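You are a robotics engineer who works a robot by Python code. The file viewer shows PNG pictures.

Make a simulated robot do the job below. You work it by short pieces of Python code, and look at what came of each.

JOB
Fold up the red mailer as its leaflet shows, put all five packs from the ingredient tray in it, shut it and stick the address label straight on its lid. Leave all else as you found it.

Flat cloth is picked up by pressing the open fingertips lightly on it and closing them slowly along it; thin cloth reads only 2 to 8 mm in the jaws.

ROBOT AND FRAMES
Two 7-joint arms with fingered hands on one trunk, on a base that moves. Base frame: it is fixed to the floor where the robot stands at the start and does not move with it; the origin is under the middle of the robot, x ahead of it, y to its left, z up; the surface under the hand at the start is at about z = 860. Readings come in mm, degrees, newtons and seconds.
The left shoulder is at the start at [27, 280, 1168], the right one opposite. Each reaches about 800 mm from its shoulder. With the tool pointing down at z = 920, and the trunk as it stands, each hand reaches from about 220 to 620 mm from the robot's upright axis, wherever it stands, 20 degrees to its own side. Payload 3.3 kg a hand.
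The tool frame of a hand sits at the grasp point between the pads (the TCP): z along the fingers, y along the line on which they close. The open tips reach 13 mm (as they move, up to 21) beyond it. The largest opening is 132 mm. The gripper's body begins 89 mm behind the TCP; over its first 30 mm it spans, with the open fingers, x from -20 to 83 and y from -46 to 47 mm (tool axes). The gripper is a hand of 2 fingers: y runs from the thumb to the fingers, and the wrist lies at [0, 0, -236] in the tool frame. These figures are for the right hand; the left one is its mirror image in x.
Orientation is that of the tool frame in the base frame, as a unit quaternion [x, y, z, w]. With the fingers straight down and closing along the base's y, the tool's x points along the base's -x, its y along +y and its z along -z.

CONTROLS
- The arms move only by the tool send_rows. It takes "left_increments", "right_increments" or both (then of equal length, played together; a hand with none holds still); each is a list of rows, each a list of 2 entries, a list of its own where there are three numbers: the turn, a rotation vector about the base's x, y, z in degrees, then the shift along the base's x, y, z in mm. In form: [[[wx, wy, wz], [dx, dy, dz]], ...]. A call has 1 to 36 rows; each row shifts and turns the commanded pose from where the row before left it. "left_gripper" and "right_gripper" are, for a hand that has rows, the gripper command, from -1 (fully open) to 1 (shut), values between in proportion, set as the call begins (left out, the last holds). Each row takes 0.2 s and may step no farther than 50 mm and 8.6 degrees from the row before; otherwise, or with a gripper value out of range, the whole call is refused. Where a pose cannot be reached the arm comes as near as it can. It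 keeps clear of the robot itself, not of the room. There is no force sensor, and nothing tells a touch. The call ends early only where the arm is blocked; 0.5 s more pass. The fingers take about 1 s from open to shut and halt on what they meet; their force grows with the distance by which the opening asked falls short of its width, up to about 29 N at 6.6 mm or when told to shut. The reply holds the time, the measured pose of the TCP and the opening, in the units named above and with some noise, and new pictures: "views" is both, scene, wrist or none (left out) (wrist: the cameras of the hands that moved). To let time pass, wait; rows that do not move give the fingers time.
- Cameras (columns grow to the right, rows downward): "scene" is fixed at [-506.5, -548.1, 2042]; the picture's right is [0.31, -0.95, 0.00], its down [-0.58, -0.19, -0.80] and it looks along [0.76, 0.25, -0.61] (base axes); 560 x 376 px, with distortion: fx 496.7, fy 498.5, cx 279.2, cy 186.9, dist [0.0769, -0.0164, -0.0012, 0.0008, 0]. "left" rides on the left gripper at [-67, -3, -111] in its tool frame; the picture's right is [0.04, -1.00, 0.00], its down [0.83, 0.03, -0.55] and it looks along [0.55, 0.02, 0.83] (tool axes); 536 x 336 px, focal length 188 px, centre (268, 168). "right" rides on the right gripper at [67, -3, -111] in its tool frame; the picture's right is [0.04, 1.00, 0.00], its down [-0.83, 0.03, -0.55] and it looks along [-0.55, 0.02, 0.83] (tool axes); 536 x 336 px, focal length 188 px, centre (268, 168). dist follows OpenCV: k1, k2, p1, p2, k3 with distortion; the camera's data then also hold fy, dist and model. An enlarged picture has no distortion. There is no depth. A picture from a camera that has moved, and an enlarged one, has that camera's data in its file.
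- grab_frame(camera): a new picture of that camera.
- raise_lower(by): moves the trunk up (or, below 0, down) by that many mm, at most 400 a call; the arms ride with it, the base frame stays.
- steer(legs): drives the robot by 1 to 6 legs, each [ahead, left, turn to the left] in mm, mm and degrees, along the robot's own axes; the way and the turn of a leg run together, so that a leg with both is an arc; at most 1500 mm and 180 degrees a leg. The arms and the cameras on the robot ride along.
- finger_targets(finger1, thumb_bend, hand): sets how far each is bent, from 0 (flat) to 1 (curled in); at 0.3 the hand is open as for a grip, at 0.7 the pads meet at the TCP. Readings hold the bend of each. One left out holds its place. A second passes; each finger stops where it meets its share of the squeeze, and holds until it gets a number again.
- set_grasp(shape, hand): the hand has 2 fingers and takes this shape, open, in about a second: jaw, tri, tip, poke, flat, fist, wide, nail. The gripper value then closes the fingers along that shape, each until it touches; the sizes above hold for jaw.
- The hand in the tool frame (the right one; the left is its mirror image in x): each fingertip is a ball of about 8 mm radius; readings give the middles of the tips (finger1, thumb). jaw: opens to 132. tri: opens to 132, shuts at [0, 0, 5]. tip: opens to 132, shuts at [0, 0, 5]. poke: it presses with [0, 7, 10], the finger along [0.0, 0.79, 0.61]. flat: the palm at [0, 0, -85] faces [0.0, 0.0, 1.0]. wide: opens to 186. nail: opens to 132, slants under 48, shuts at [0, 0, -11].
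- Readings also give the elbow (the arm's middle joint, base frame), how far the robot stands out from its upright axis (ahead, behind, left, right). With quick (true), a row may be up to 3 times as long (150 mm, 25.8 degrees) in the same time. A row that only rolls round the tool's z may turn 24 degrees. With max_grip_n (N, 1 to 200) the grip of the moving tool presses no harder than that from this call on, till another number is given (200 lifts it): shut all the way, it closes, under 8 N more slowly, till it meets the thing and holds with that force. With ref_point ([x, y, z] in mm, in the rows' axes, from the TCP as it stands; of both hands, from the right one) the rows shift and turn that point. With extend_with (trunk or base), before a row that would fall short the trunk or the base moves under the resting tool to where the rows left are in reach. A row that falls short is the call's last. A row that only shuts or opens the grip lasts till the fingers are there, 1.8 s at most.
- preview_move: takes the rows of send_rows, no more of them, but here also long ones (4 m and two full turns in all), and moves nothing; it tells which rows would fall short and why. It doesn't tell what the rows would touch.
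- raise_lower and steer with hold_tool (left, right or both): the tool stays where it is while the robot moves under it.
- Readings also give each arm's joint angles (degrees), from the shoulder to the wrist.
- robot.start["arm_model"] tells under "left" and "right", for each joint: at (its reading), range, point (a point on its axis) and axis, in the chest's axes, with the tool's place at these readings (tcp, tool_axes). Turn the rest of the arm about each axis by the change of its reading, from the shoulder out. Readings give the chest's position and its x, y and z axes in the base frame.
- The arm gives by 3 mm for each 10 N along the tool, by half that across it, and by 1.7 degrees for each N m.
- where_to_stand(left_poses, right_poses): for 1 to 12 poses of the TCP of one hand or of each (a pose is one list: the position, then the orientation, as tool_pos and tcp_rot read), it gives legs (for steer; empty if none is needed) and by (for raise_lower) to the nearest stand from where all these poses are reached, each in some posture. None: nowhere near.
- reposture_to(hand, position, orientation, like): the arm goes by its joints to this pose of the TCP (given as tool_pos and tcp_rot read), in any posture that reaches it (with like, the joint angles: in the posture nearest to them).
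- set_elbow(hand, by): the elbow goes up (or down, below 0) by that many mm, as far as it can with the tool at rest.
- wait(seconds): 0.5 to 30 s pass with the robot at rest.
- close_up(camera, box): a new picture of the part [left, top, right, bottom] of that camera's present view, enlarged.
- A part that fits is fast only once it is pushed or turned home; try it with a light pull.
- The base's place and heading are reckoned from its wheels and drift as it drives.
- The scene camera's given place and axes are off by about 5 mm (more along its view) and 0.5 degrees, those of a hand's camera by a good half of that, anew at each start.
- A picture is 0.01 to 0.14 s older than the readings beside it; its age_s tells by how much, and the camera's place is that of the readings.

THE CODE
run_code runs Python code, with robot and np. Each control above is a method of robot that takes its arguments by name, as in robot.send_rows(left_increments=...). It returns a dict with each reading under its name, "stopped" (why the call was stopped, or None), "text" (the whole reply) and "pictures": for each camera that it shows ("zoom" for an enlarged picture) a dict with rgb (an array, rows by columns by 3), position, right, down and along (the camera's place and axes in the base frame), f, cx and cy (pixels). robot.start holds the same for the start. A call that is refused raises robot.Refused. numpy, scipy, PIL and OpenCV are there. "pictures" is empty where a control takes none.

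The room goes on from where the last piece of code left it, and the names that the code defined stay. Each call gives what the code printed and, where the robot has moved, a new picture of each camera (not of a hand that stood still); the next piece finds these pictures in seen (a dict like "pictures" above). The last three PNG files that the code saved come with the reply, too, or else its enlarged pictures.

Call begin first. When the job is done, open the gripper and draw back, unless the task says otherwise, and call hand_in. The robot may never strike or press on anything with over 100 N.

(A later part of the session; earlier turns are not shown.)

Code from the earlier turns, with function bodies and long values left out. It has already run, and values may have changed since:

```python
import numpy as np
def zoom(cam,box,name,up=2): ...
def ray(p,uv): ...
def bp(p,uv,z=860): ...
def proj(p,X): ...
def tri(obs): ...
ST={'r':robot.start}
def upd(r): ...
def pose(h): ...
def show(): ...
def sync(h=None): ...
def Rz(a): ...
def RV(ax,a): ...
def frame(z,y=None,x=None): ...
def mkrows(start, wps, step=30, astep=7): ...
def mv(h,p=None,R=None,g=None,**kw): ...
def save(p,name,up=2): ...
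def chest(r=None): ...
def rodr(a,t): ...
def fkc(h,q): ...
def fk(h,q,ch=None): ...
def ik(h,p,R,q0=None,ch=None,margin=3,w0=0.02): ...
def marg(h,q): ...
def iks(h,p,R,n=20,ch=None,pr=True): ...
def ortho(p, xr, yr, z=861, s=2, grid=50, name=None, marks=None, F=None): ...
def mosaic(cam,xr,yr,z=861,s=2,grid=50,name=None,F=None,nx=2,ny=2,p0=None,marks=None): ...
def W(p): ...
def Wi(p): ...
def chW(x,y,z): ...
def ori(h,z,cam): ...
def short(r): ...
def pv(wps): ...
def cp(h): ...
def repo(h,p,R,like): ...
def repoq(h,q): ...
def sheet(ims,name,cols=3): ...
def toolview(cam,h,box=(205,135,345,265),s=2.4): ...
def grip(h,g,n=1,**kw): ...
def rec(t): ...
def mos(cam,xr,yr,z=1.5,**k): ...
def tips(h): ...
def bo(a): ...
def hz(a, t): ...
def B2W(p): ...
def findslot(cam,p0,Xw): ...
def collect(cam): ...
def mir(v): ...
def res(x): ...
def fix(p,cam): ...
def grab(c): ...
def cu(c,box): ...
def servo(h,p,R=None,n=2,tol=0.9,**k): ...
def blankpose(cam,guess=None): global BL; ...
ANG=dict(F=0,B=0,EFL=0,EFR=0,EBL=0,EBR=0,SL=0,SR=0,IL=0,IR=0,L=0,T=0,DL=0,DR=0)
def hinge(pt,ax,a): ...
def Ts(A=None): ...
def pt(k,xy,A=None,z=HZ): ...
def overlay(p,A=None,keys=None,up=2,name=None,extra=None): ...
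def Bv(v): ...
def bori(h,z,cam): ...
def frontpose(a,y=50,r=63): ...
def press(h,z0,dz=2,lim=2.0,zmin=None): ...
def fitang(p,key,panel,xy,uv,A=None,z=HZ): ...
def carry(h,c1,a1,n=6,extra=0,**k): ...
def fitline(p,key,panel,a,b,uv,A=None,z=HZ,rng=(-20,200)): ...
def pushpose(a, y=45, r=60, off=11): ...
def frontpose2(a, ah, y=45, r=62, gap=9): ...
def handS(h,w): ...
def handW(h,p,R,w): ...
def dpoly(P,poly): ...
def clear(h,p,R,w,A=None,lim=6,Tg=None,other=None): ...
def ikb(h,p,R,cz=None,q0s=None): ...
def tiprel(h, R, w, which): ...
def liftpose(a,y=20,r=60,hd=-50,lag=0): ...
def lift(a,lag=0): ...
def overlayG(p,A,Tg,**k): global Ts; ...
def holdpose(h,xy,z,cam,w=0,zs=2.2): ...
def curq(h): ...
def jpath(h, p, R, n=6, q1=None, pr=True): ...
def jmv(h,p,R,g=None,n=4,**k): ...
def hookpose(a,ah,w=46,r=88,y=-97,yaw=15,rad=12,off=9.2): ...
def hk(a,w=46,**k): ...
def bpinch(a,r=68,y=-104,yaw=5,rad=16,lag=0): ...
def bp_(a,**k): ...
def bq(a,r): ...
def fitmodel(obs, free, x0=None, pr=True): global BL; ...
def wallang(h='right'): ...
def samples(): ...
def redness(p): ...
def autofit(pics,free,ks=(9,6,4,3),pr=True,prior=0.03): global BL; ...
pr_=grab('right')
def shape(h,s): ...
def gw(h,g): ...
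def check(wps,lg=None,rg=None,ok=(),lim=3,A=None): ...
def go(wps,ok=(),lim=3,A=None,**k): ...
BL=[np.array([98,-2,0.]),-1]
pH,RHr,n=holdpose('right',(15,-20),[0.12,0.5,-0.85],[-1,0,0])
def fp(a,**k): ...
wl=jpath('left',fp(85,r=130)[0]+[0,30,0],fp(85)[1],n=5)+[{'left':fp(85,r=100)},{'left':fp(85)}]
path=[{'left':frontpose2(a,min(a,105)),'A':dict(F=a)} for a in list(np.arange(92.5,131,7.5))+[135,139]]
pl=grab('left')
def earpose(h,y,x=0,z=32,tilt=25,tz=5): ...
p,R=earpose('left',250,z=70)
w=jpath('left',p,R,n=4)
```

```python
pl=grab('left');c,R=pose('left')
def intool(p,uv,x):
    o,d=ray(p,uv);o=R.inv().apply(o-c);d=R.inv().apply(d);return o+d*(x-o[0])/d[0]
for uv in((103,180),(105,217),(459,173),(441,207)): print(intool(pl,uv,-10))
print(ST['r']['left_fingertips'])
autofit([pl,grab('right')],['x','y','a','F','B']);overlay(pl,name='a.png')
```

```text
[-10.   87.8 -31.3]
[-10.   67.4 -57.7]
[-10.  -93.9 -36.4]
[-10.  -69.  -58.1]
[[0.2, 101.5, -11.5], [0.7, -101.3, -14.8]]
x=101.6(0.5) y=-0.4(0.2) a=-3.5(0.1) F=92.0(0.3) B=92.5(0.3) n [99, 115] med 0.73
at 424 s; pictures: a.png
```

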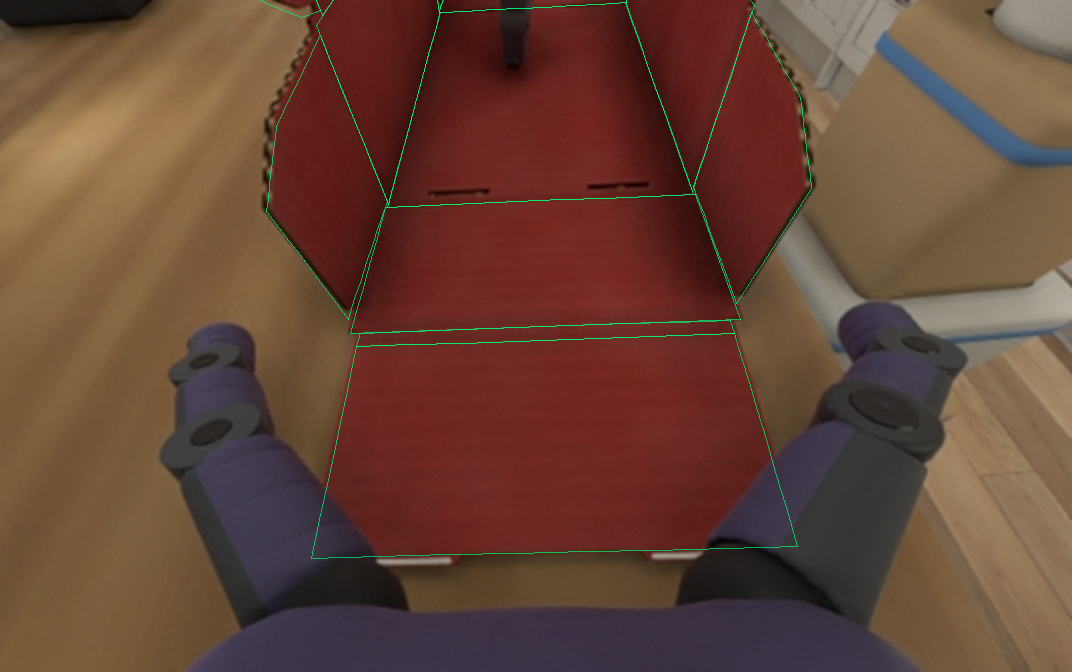

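```python
EO=('EFL','EBL','EFR','EBR')
def loc(h): return Rz(-BL[1]).apply(tips(h)-BL[0])
go([{'left':earpose('left',168,z=34)}],ok=EO,step=10)
for g in(-0.6,-0.3,0,0.3): grip('left',g,n=2)
go([{'left':earpose('left',152,z=34)}],ok=EO,step=8);grip('left',0.52,n=2)
go([{'left':earpose('left',125,z=34)}],ok=EO,step=8)
print(loc('left'));ANG.update(EFL=95,EBL=95)
pl=grab('left');autofit([pl,grab('right')],['x','y','a','F','B','EFL','EBL']);overlay(pl,name='a.png')
```

```text
left at [111.9 172.3  35.9] err [-0.3  0.5 -0.2] ang 0.2 w 184.7 J [ 61.  38. -92.  57. -40.  55. 113.]
left at [111.9 162.9  34.6] err [ 0.6  7.1 -1.5] ang 0.2 w 110.1 J [ 61.  38. -90.  58. -40.  52. 114.]
left at [110.1 136.1  35.6] err [ 0.6  7.3 -0.5] ang 0.3 w 110.1 J [ 59.  37. -88.  61. -40.  48. 115.]
[[ 66.3 132.6  33.5]
 [-68.5 133.3  34.2]]
x=101.9(0.5) y=-5.8(1.2) a=-3.4(0.2) F=75.8(1.4) B=96.5(0.5) EFL=125.8(2.8) EBL=23.1(1.0) n [19, 56] med 0.78
at 433 s; pictures: scene, left, a.png
```

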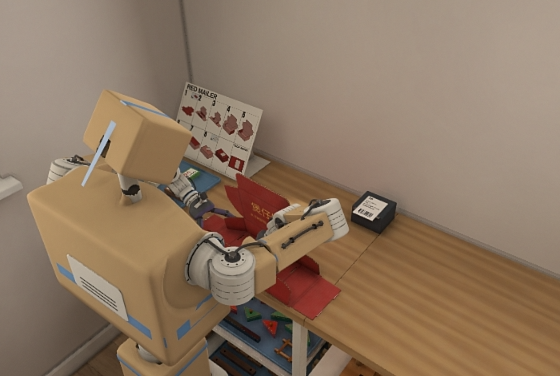

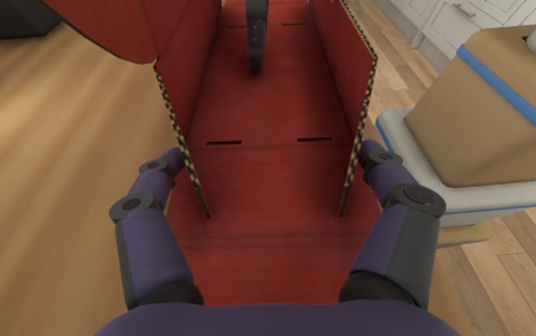

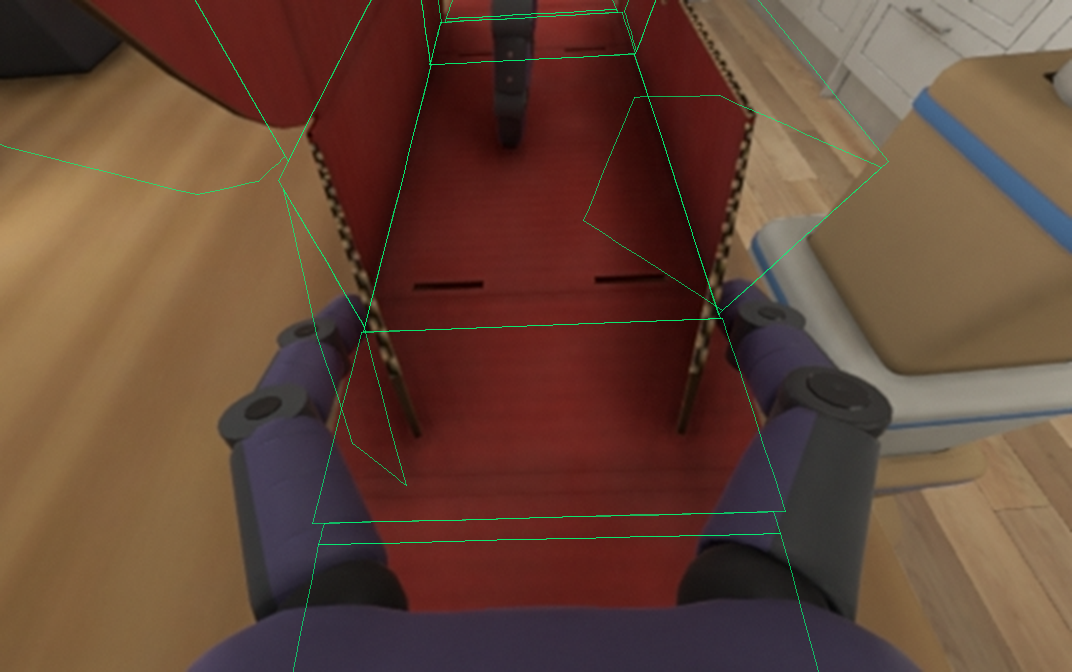

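```python
show()
BL=[np.array([100.3,-28,0.]),-3.4];ANG.update(F=104,B=100,EFL=22,EBL=22,L=0)
pl=grab('left');autofit([pl,grab('right')],['x','y','a','F','B','EFL','EBL'],ks=(14,9,6,4,3))
overlay(pl,name='a.png');save(cu('left',[150,110,400,250]),'b.png');zoom('scene',[190,160,350,320],'c.png')
```

```text
left [645.4  27.2 895.6] [0.705, 0.465, -0.448, 0.294] w 110.1 J [59.2, 36.7, -87.5, 61.4, -39.7, 47.5, 115.4] elb [574.0, 365.1, 1156.6]
right [ 597.3 -120.3  878.1] [0.206, 0.94, 0.247, 0.11] w 0.0 J [87.9, 12.9, -124.5, 88.9, -23.3, -3.4, 79.8] elb [390.1, -375.2, 1257.7]
t 433.2 base [207.5, 30.1, -19.5] chest [213.7, 34.2, 1284.4] out [495.0, 301.0, 495.0, 391.0] [-566.0, 195.0]
x=104.3(0.4) y=-27.7(0.4) a=-2.4(0.1) F=98.8(0.3) B=102.4(0.2) EFL=23.4(0.4) EBL=28.5(0.7) n [46, 62] med 0.62
at 433 s; pictures: a.png, b.png, c.png
```

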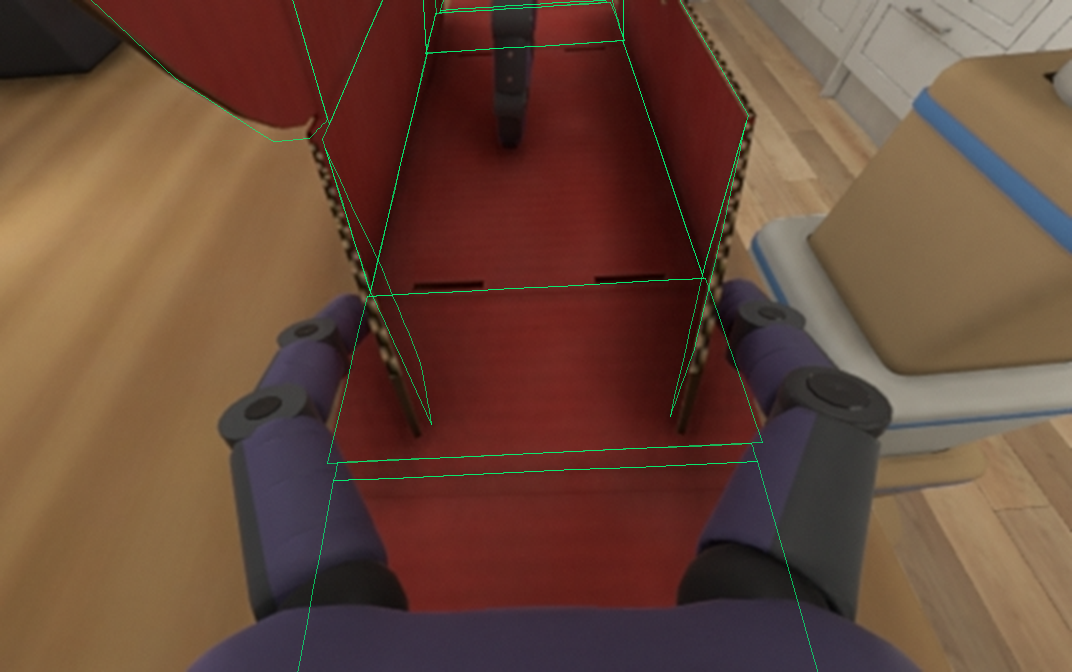

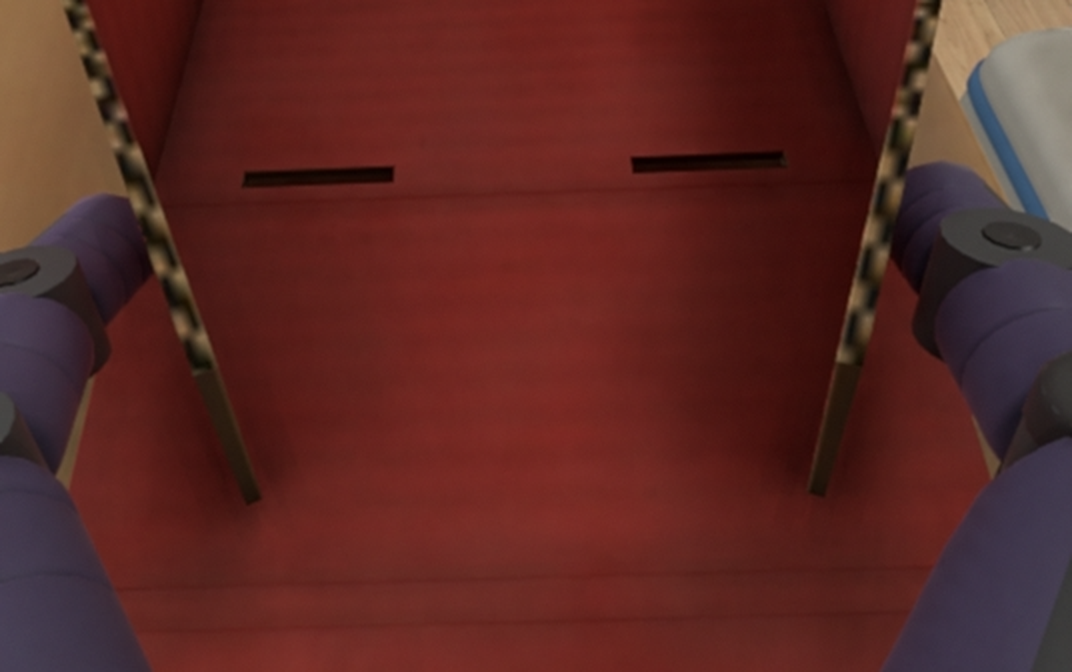

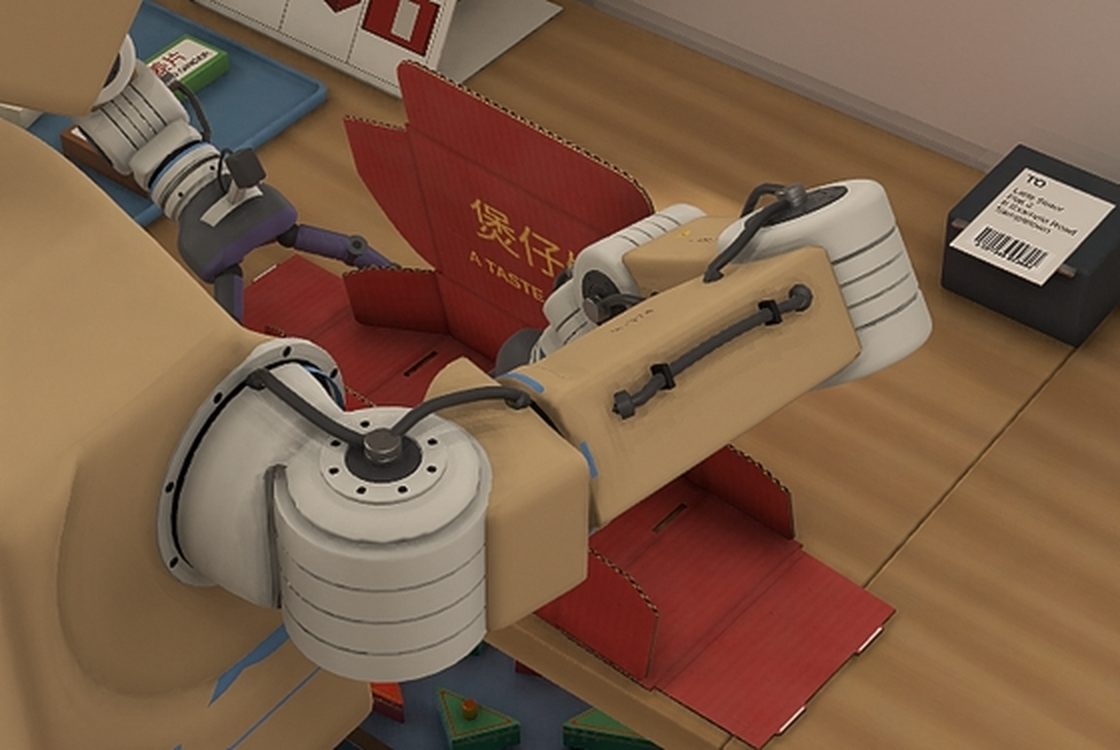

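```python
grip('left',-0.6,n=2);sync('left')
go([{'left':earpose('left',175,z=40)}],ok='all',step=10);grip('left',-1,n=2)
go([{'left':earpose('left',205,z=45)}],ok='all',step=10)
ANG.update(F=92,B=92,EFL=8,EBL=8,L=0)
pl=grab('left');autofit([pl,grab('right')],['x','y','a','F','B','EFL','EBL'],ks=(20,14,9,6,4,3))
overlay(pl,name='a.png');print(tips('right'),cp('right'))
```

```text
left at [112.2 151.7  43. ] err [0.4 0.1 0.9] ang 0.1 w 128.1 J [ 59.  39. -87.  62. -40.  49. 115.]
left at [113.  183.6  46.8] err [-0.1  2.  -0.3] ang 0.1 w 182.9 J [ 61.  41. -89.  59. -42.  54. 112.]
x=101.5(1.0) y=-20.5(0.2) a=-3.2(0.3) F=94.0(0.4) B=95.5(0.3) EFL=9.4(0.3) EBL=11.5(0.4) n [123, 97] med 0.71
[[115.7 -11.3  15.2]
 [114.8 -20.7  13.9]] [114.1 -19.8  10.5]
at 439 s; pictures: scene, left, a.png
```

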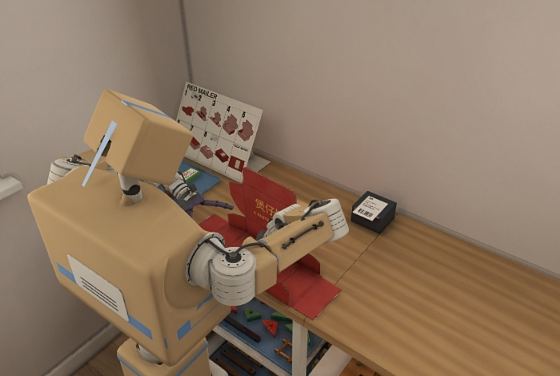

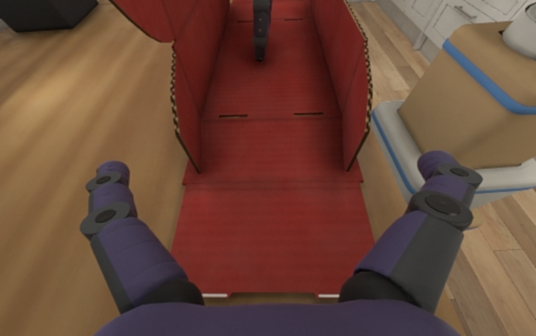

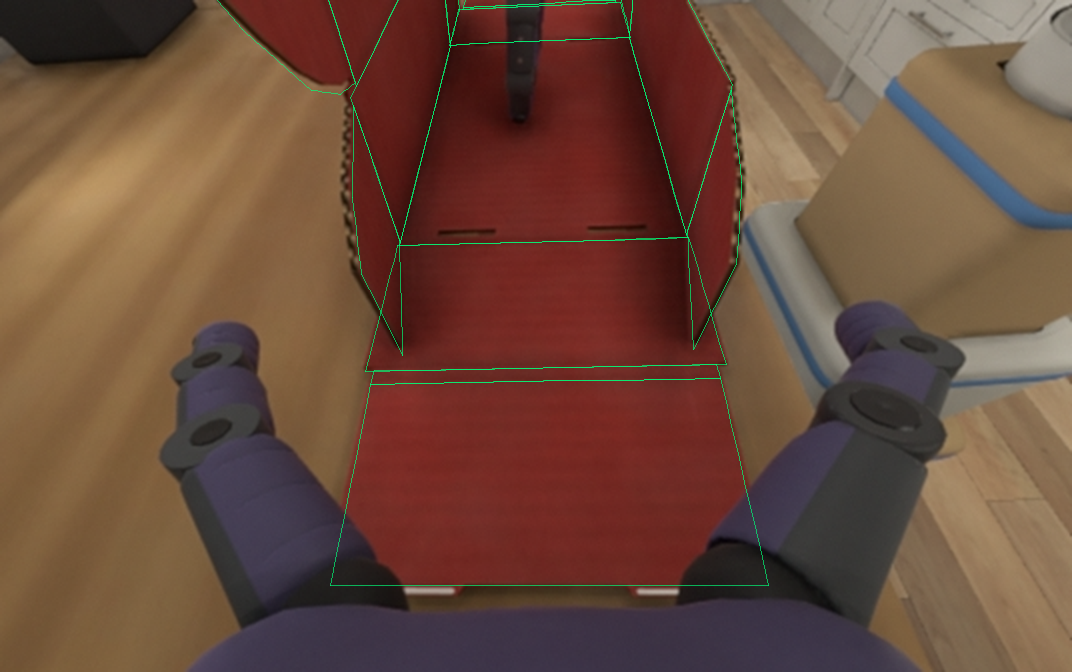

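```python
grip('left',0.2,n=2)
go([{'left':earpose('left',190,z=110,tilt=50)},{'left':earpose('left',95,z=100,tilt=50)},{'left':earpose('left',95,z=60,tilt=50)}])
grip('left',-0.3,n=2);print(loc('left'))
grip('left',-0.55,n=3);print(loc('left'),ST['r']['left_width'])
ANG.update(F=82,B=82);autofit([grab('left'),grab('right')],['x','y','a','F','B','EFL','EBL'])
grip('left',0.1,n=3);ANG.update(F=88,B=88)
go([{'left':earpose('left',95,z=100,tilt=50)},{'left':earpose('left',200,z=110,tilt=40)}])
pl=grab('left');autofit([pl,grab('right')],['x','y','a','F','B','EFL','EBL']);overlay(pl,name='a.png')
```

```text
Traceback (most recent call last):
  File "code77", line 2, in <module>
    go([{'left':earpose('left',190,z=110,tilt=50)},{'left':earpose('left',95,z=100,tilt=50)},{'left':earpose('left',95,z=60,tilt=50)}])
    ~~^^^^^^^^^^^^^^^^^^^^^^^^^^^^^^^^^^^^^^^^^^^^^^^^^^^^^^^^^^^^^^^^^^^^^^^^^^^^^^^^^^^^^^^^^^^^^^^^^^^^^^^^^^^^^^^^^^^^^^^^^^^^^^^^^
  File "code67", line 29, in go
    if bad: raise RuntimeError('clearance: %s'%bad)
            ^^^^^^^^^^^^^^^^^^^^^^^^^^^^^^^^^^^^^^^
RuntimeError: clearance: {'l EFL:t3': (2.8, 0), 'l EBL:f3': (0.7, 0), 'l EBL:ftip': (-0.9, 0), 'l DL:f2': (-1.9, 1), 'l DL:f3': (0.6, 1), 'l L:f2': (-0.8, 1), 'l L:f3': (0.6, 1), 'l DL:f1': (2.7, 1)}
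at 441 s; pictures: scene, left
```

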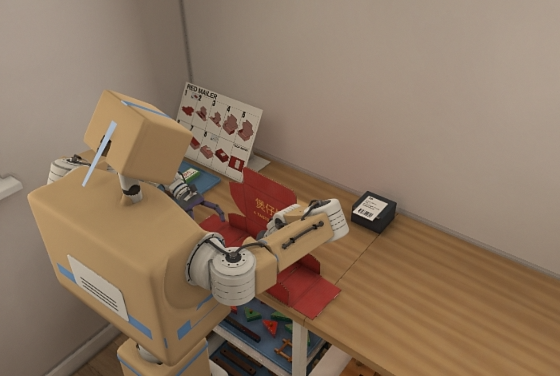

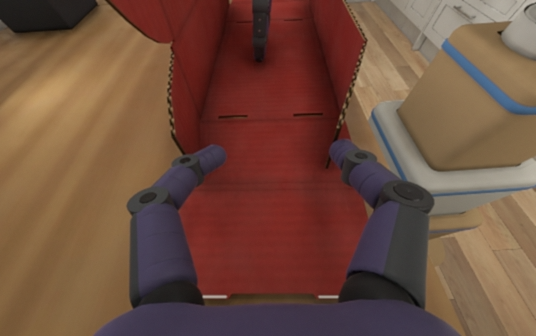

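```python
go([{'left':earpose('left',235,z=60)}],ok='all',step=10)
grip('left',0.6,n=2);ANG['EFL']=18
go([{'left':earpose('left',210,z=115,tilt=50)},{'left':earpose('left',95,x=-5,z=105,tilt=50)},{'left':earpose('left',95,z=60,tilt=50)}],lim=0)
pl=grab('left');autofit([pl,grab('right')],['x','y','a','F','B','EFL','EBL']);overlay(pl,name='a.png')
```

```text
left at [115.9 221.   63.6] err [0.9 2.4 1.5] ang 0.4 w 73.6 J [ 66.  43. -94.  55. -45.  61. 109.]
left at [105.2  77.   62.7] err [-1.9 -0.6 -1.1] ang 0.4 w 37.4 J [ 73.  32. -90.  86. -49.  13. 138.]
x=100.3(0.3) y=-20.5(0.3) a=-3.2(0.1) F=94.9(0.3) B=94.0(0.3) EFL=18.0(33.3) EBL=10.9(0.5) n [56, 81] med 0.37
at 447 s; pictures: scene, left, a.png
```

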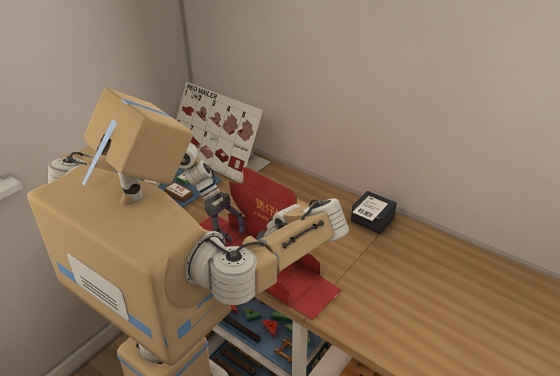

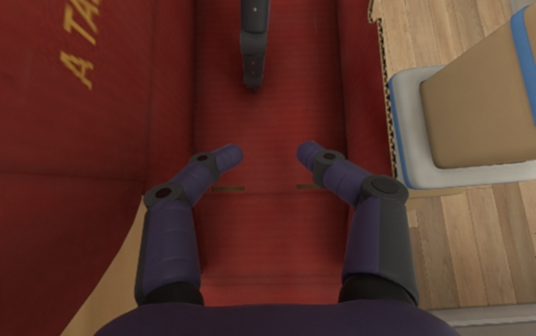

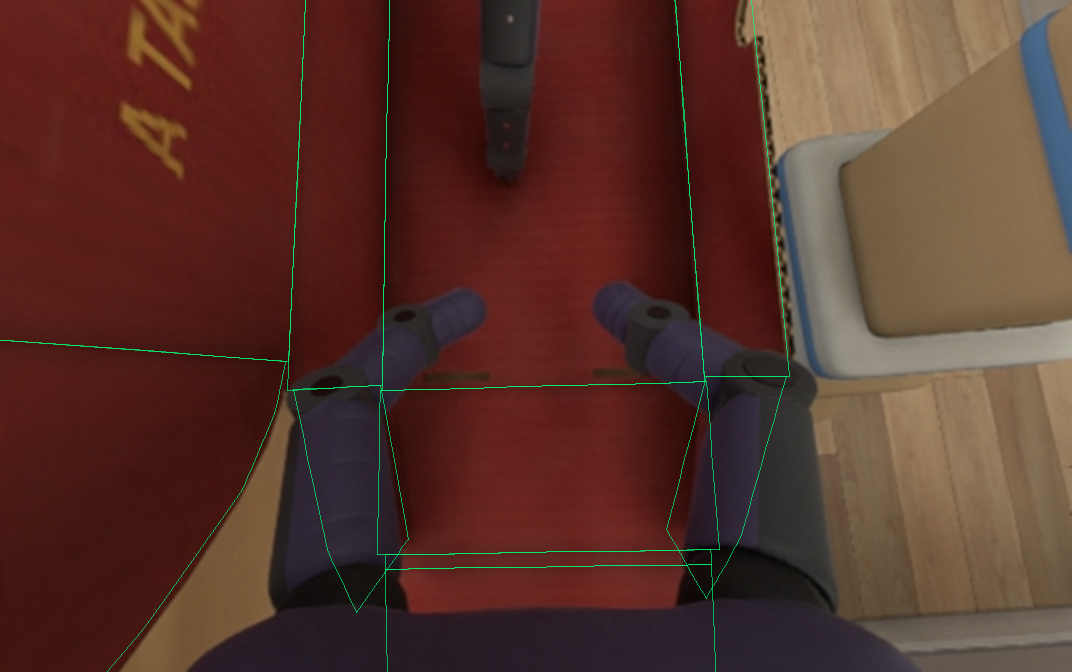

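```python
for g in(0,-0.3,-0.55): grip('left',g,n=2)
print(loc('left'),ST['r']['left_width'])
ANG.update(F=82,B=82);autofit([grab('left'),grab('right')],['F','B'])
grip('left',0.6,n=3);ANG.update(F=88,B=88)
autofit([grab('left'),grab('right')],['x','y','a','F','B'])
go([{'left':earpose('left',95,z=105,tilt=50)},{'left':earpose('left',210,z=115,tilt=45)},{'left':earpose('left',235,z=70)}],lim=0)
pl=grab('left');autofit([pl,grab('right')],['x','y','a','F','B','EFL','EBL']);overlay(pl,name='a.png')
```

```text
[[ 80.8  97.4  61.9]
 [-80.8  96.8  62. ]] 145.5
F=79.7(0.1) B=80.5(0.2) n [61, 117] med 0.50
x=100.0(0.3) y=-20.5(0.3) a=-3.3(0.1) F=83.6(0.3) B=79.9(0.4) n [68, 110] med 0.50
left at [114.3 219.2  71.7] err [ 0.4  0.5 -0.4] ang 0.5 w 35.6 J [ 67.  45. -94.  58. -45.  60. 110.]
x=100.4(0.3) y=-19.6(0.3) a=-3.4(0.1) F=83.9(0.3) B=80.8(0.2) EFL=7.9(0.3) EBL=10.2(0.5) n [153, 130] med 0.69
at 456 s; pictures: scene, left, a.png
```

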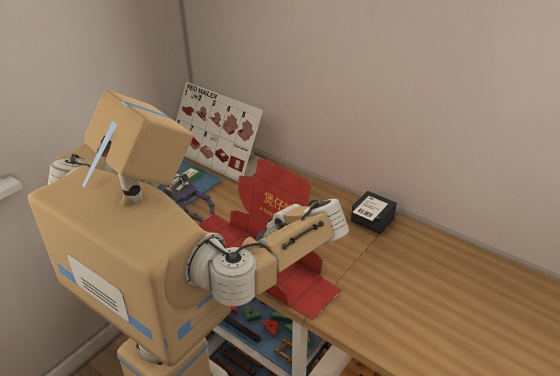

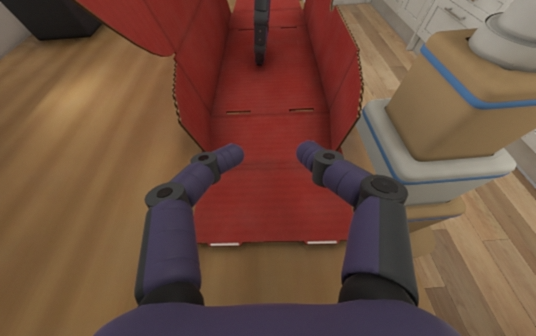

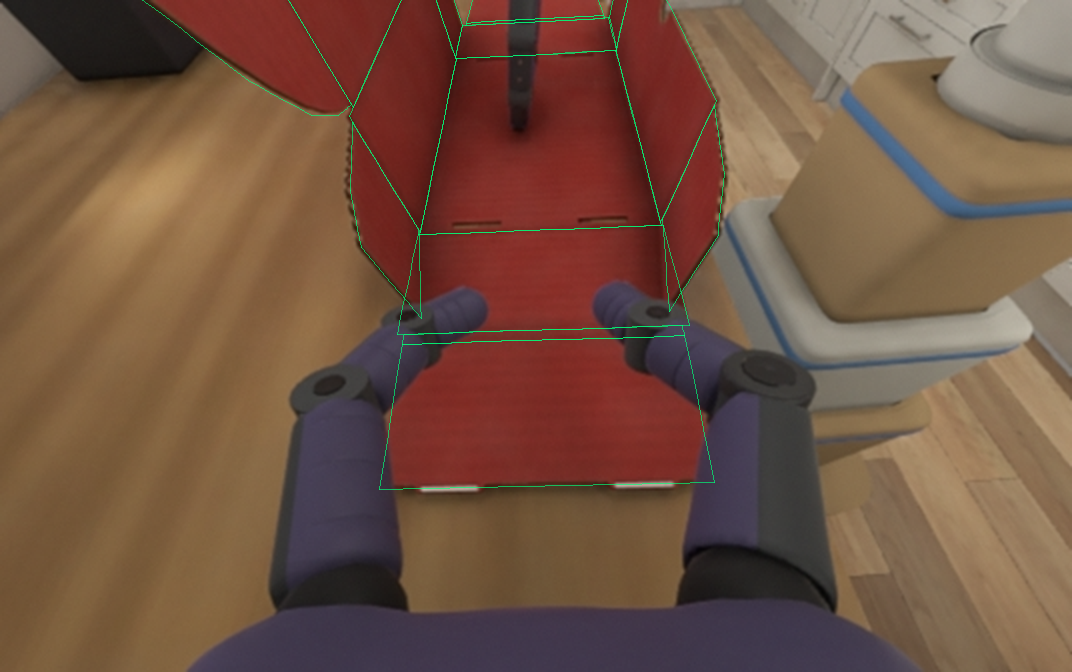

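```python
grip('left',-1,n=3)
go([{'left':earpose('left',215,z=24,tilt=22)}],lim=2);servo('left',*earpose('left',172,z=21,tilt=22),n=1,ok=EO)
for g in(-0.6,-0.3,0,0.2):
    grip('left',g,n=3);print(g,ST['r']['left_width'],loc('left').tolist() if 0 else np.round(loc('left')).tolist())
    if ST['r']['left_width']>gw('left',g)+8: break
ANG.update(EFL=35,EBL=35,F=88,B=86)
pl=grab('left');autofit([pl,grab('right')],['x','y','F','B','EFL','EBL'],ks=(20,14,9,6,4,3));overlay(pl,name='a.png')
```

```text
left at [116.3 201.   25.7] err [ 2.8  1.3 -0.2] ang 0.3 w 184.4 J [ 61.  35. -98.  43. -38.  68. 108.]
left servo at [111.1 156.3  21.2] cmd [109.  155.7  23.2]
-0.6 61.2 [[36.0, 172.0, 19.0], [-40.0, 173.0, 19.0]]
-0.3 123.0 [[70.0, 170.0, 19.0], [-69.0, 171.0, 19.0]]
0 92.0 [[50.0, 170.0, 18.0], [-53.0, 171.0, 19.0]]
0.2 54.4 [[34.0, 172.0, 20.0], [-37.0, 172.0, 19.0]]
x=100.9(0.3) y=-22.1(0.2) F=89.5(0.3) B=89.8(0.3) EFL=46.9(0.4) EBL=49.4(0.3) n [97, 80] med 0.85
at 466 s; pictures: scene, left, a.png
```

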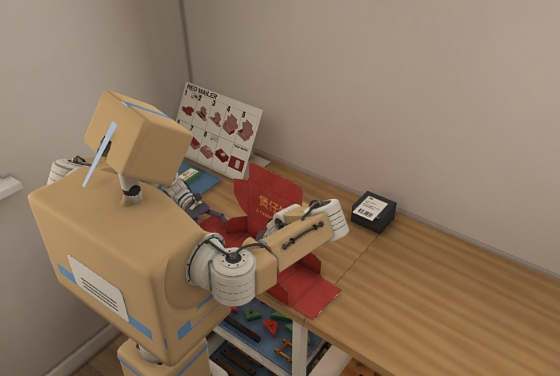

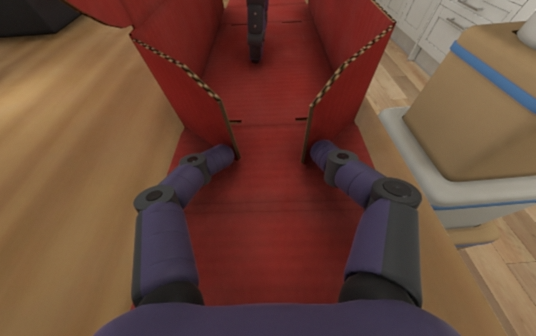

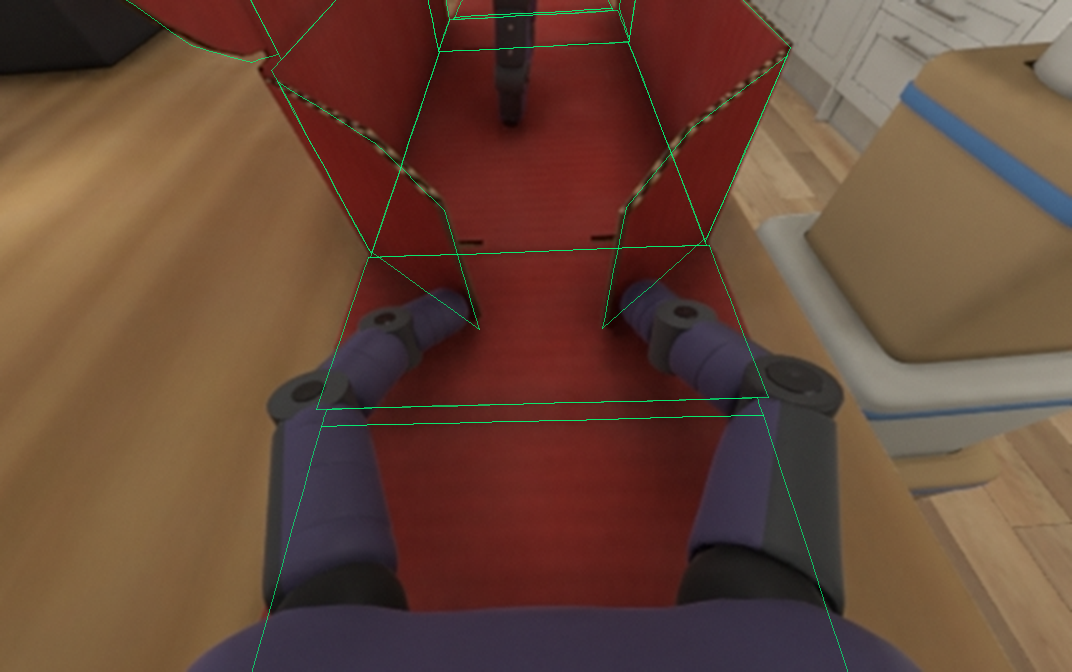

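```python
offL=cp('left')-earpose('left',172,z=21,tilt=22)[0]
def ep(y,z=22,x=0): p,R=earpose('left',y,z=z,tilt=22,x=x);return p+offL,R
go([{'left':ep(150)}],ok=EO,step=6);print(ST['r']['left_width'],loc('left'))
go([{'left':ep(128)}],ok=EO,step=6);print(ST['r']['left_width'],loc('left'))
ANG.update(EFL=95,EBL=95)
pl=grab('left');autofit([pl,grab('right')],['x','y','F','B','EFL','EBL']);overlay(pl,name='a.png')
```

```text
left at [109.  134.9  24.2] err [1.3 1.1 0. ] ang 0.2 w 68.6 J [ 57.  34. -86.  54. -41.  53. 111.]
68.6 [[ 40.9 153.4  22.3]
 [-45.  152.3  22. ]]
left at [107.7 114.9  24.6] err [1.4 3.1 0.4] ang 0.2 w 70.2 J [ 56.  33. -84.  56. -40.  49. 112.]
70.2 [[ 41.6 132.7  22.1]
 [-45.5 131.6  22.9]]
x=100.9(0.4) y=-21.8(0.3) F=89.1(0.3) B=89.8(0.3) EFL=93.1(0.7) EBL=85.7(1.2) n [84, 83] med 0.77
at 468 s; pictures: scene, left, a.png
```

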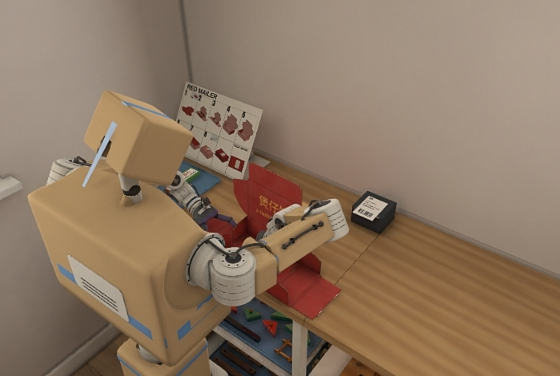

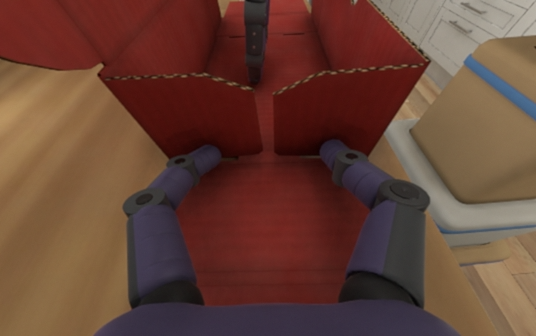

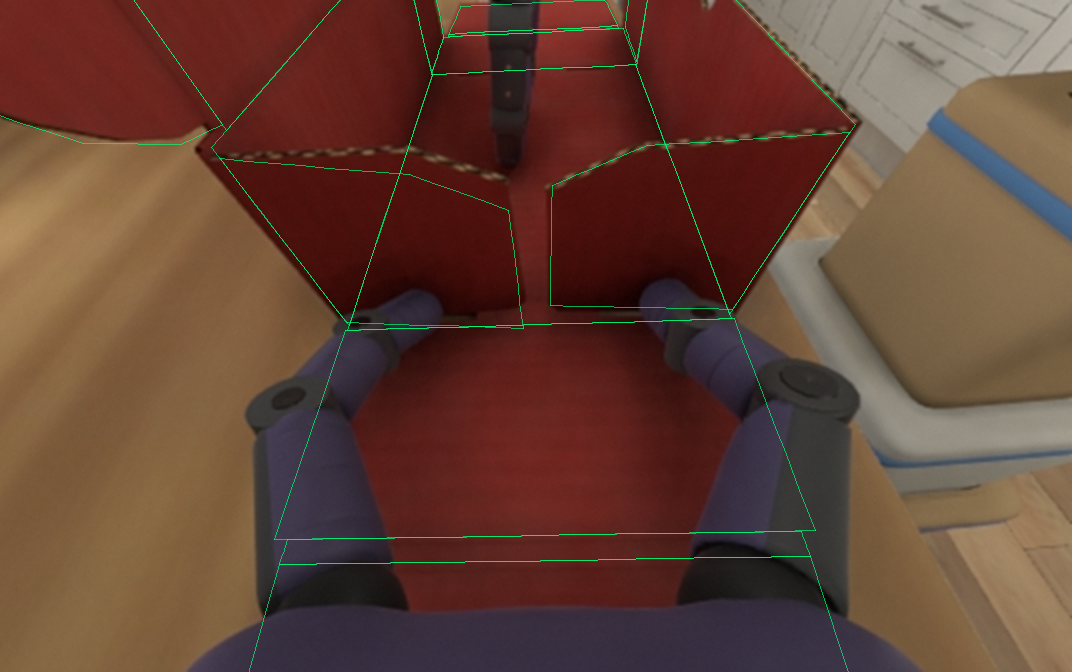

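```python
def earcycle(y):
    go([{'left':ep(y)}],ok=EO,step=5);print(ST['r']['left_width'],loc('left'))
    ANG.update(EFL=128,EBL=128)
    p1=grab('left');autofit([p1,grab('right')],['y','F','B','EFL','EBL']);a=overlay(p1,up=1.6)
    go([{'left':ep(160,z=35)}],ok=EO,step=10);go([{'left':ep(190,z=80)}],ok=EO);ANG.update(EFL=87,EBL=87)
    p2=grab('left');autofit([p2,grab('right')],['y','F','B','EFL','EBL']);sheet([a,overlay(p2,up=1.6)],'a.png',1)
earcycle(103)
```

```text
left at [105.7  87.8  23. ] err [ 0.9  0.6 -1.2] ang 0.2 w 71.0 J [ 55.  31. -86.  59. -35.  46. 116.]
71.0 [[ 42.9 105.3  21.1]
 [-45.8 104.1  21.3]]
y=-20.8(0.3) F=89.2(0.1) B=89.6(0.2) EFL=135.6(0.4) EBL=126.4(0.3) n [102, 88] med 0.58
left at [108.5 144.8  35.6] err [ 0.3 -0.2 -1.6] ang 0.2 w 73.8 J [ 58.  37. -88.  57. -38.  54. 113.]
left at [108.3 175.2  84.8] err [-1.7  0.2  2.6] ang 0.4 w 73.8 J [ 62.  44. -85.  66. -44.  53. 115.]
y=-21.9(0.3) F=88.4(0.2) B=88.3(0.2) EFL=89.3(0.8) EBL=84.0(0.8) n [201, 77] med 0.51
at 472 s; pictures: scene, left, a.png
```

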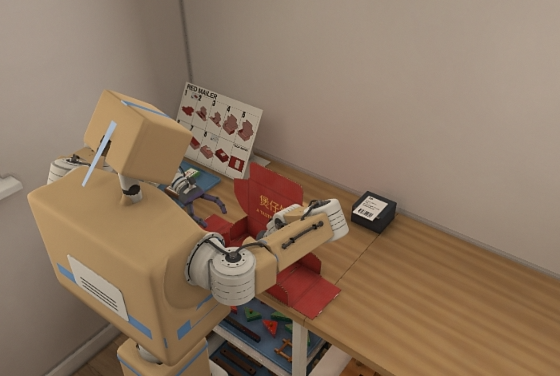

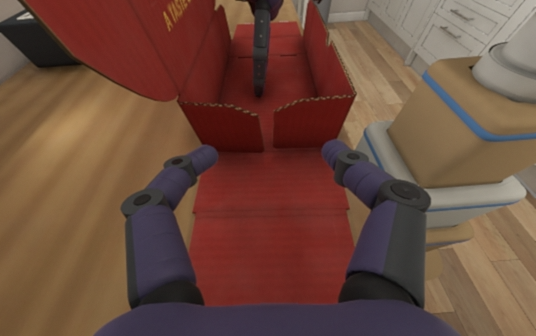

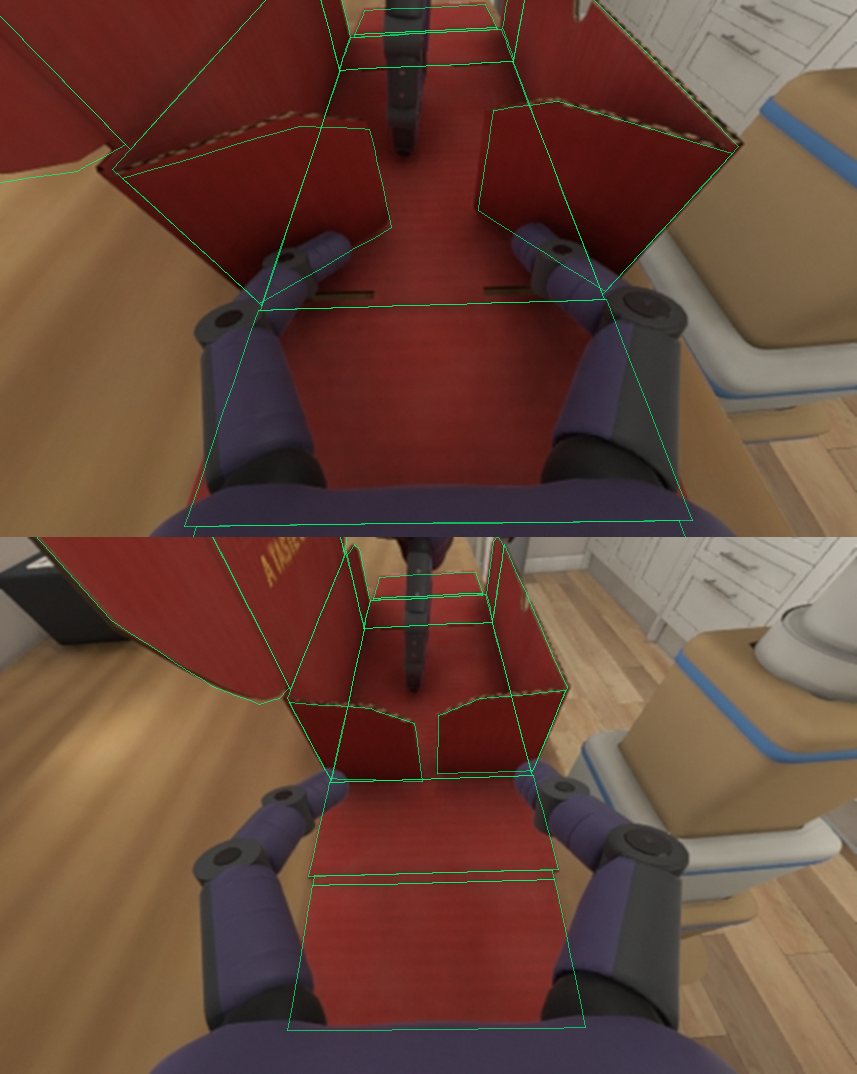

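```python
go([{'left':ep(150,z=25,x=4)}],ok=EO)
go([{'left':ep(104,x=4)}],ok=EO,step=5);print(loc('left'))
ANG.update(EFL=128,EBL=134);autofit([grab('left'),grab('right')],['y','F','B','EFL','EBL'])
go([{'left':ep(160,z=35,x=2)}],ok=EO,step=10);ANG.update(EFL=89,EBL=89)
go([{'left':ep(190,z=90)},{'left':earpose('left',150,x=-15,z=105,tilt=55)}],lg=0.6)
pl=grab('left');autofit([pl,grab('right')],['x','y','a','F','B','EFL','EBL'])
u=proj(pl,W(B2W([0,121,40])))[0];p=cu('left',[u[0]-110,u[1]-65,u[0]+110,u[1]+65]);save(p,'a.png');overlay(p,name='b.png')
```

```text
left at [111.3 133.6  28.7] err [-0.3 -0.2  1.5] ang 0.3 w 73.8 J [ 57.  34. -88.  54. -39.  54. 112.]
left at [111.2  89.1  23.3] err [ 2.3  1.2 -0.9] ang 0.3 w 74.1 J [ 55.  30. -84.  57. -38.  47. 114.]
[[ 48.7 107.   20.5]
 [-41.3 107.7  21.8]]
y=-21.2(0.4) F=86.6(0.2) B=88.8(0.2) EFL=129.0(0.5) EBL=140.0(1.0) n [114, 70] med 0.52
left at [110.8 144.9  36.5] err [ 0.6  0.4 -0.7] ang 0.4 w 75.0 J [ 58.  36. -86.  56. -42.  53. 111.]
left at [ 94.2 132.8 109.7] err [-0.7  0.6  0.6] ang 0.3 w 37.4 J [ 77.  41. -83.  96. -62.  12. 142.]
x=99.6(0.5) y=-20.4(0.3) a=-3.6(0.1) F=88.6(0.2) B=85.5(0.2) EFL=91.2(0.6) EBL=87.7(0.4) n [141, 79] med 0.47
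at 479 s; pictures: scene, left, a.png, b.png
```

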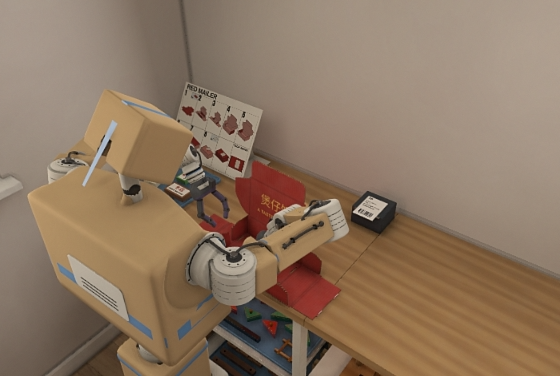

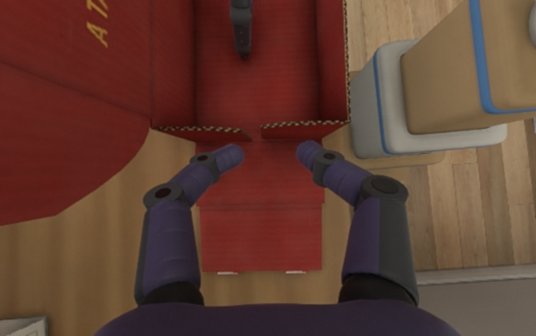

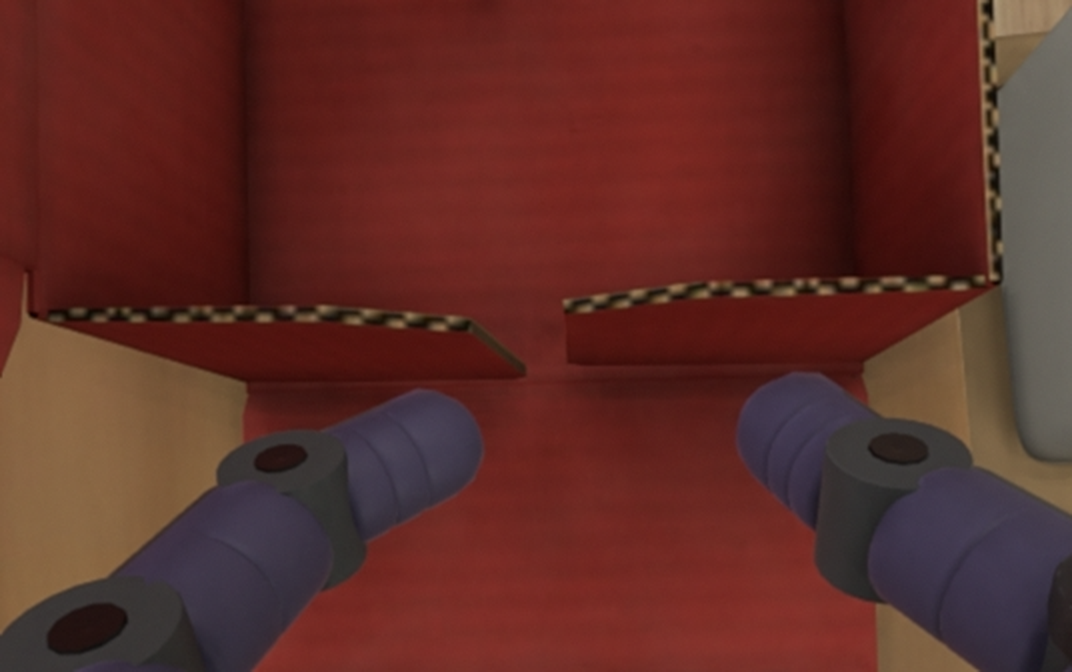

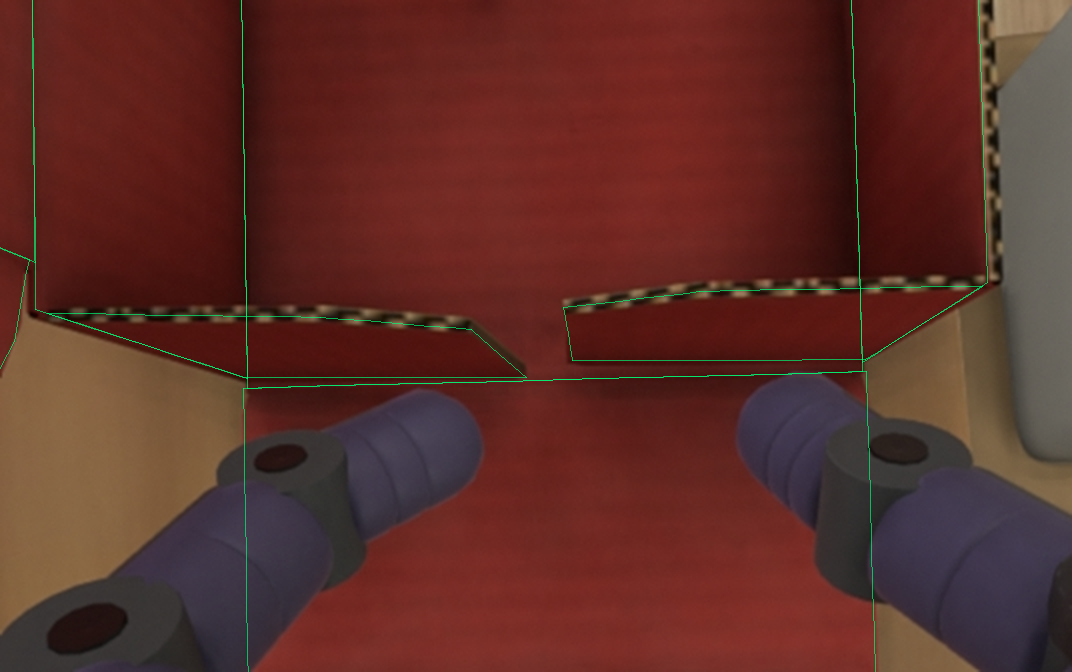

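```python
go([{'right':(cp('right')+[0,-5,30],None)}],ok=('floor','table'))
go([{'right':(cp('right')+[-10,-40,90],None)},{'right':(cp('right')+[-20,-200,130],None)}])
shape('left','jaw') if 0 else None
grip('left',1,n=2)
pH,RHl,n=holdpose('left',(5,10),[0.12,-0.5,-0.85],[-1,0,0]);print(pH,n)
w=jpath('left',pH+[-10,40,115],RHl,n=5)+[{'left':(pH+[0,0,12],RHl)}]
print(check(w));pv(w)
p,R=earpose('right',250,z=70,tilt=22);wr=jpath('right',p,R,n=4);print(check(wr));pv(wr)
```

```text
right at [113.4 -22.3  42.6] err [-0.7  2.5  2.1] ang 0.2 w 0.0 J [  91.   14. -123.   92.  -26.   -3.   82.]
right at [  90.5 -226.6  174.1] err [-3.6 -1.8  3.6] ang 0.3 w 0.0 J [ 117.   55. -124.  116.  -41.   15.   69.]
[104.8  -8.1  18.5] ttip
jpath left [ 90.  25. -97. 101. -52.   1.  74.] e 0.0
{}
PV: every row is in reach
jpath right [ 60.  57. -94.  69. -30.  60. 119.] e 0.0
{}
PV: every row is in reach
at 485 s; pictures: scene, right, left
```

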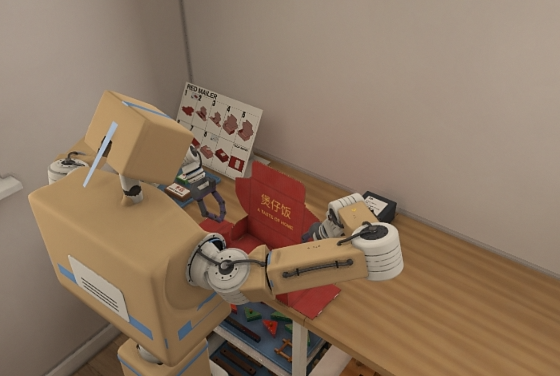

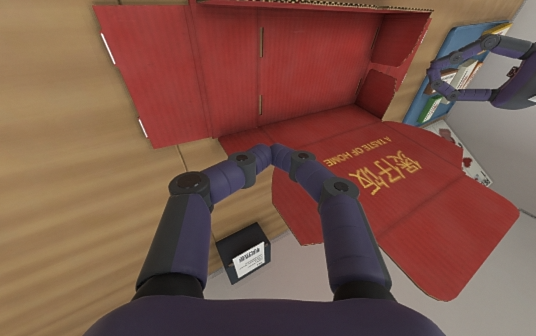

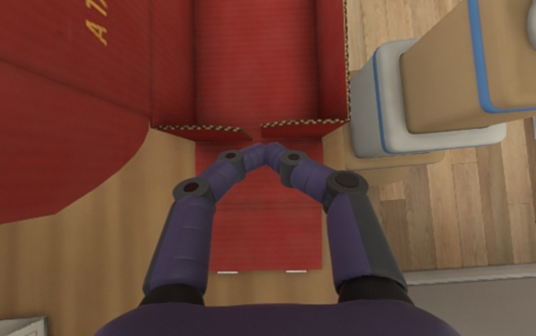

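```python
go(w);mv('left',pH+[0,0,-9],step=6,ok=('floor','table'))
go(wr);shape('right','wide')
go([{'right':earpose('right',215,z=24,tilt=22)}],lim=2)
pr_=grab('right');autofit([grab('left'),pr_],['x','y','a','F','B','EFR','EBR'])
servo('right',*earpose('right',170,z=21,tilt=22),n=1,ok=EO)
offR=cp('right')-earpose('right',170,z=21,tilt=22)[0]
print(loc('right'));overlay(grab('right'),name='a.png')
```

```text
left at [106.2  -8.4  29.3] err [ 1.4 -0.2 -1.2] ang 0.3 w 0.0 J [  77.   15. -102.   84.  -43.   -4.   63.]
Traceback (most recent call last):
  File "code85", line 1, in <module>
    go(w);mv('left',pH+[0,0,-9],step=6,ok=('floor','table'))
          ~~^^^^^^^^^^^^^^^^^^^^^^^^^^^^^^^^^^^^^^^^^^^^^^^^
  File "code5", line 56, in mv
    return go({h:(p,R)},**({'lg':g} if h=='left' else {'rg':g}),**kw)
  File "code67", line 29, in go
    if bad: raise RuntimeError('clearance: %s'%bad)
            ^^^^^^^^^^^^^^^^^^^^^^^^^^^^^^^^^^^^^^^
RuntimeError: clearance: {'l F:cam': (2.7, 0)}
at 490 s; pictures: scene, left
```

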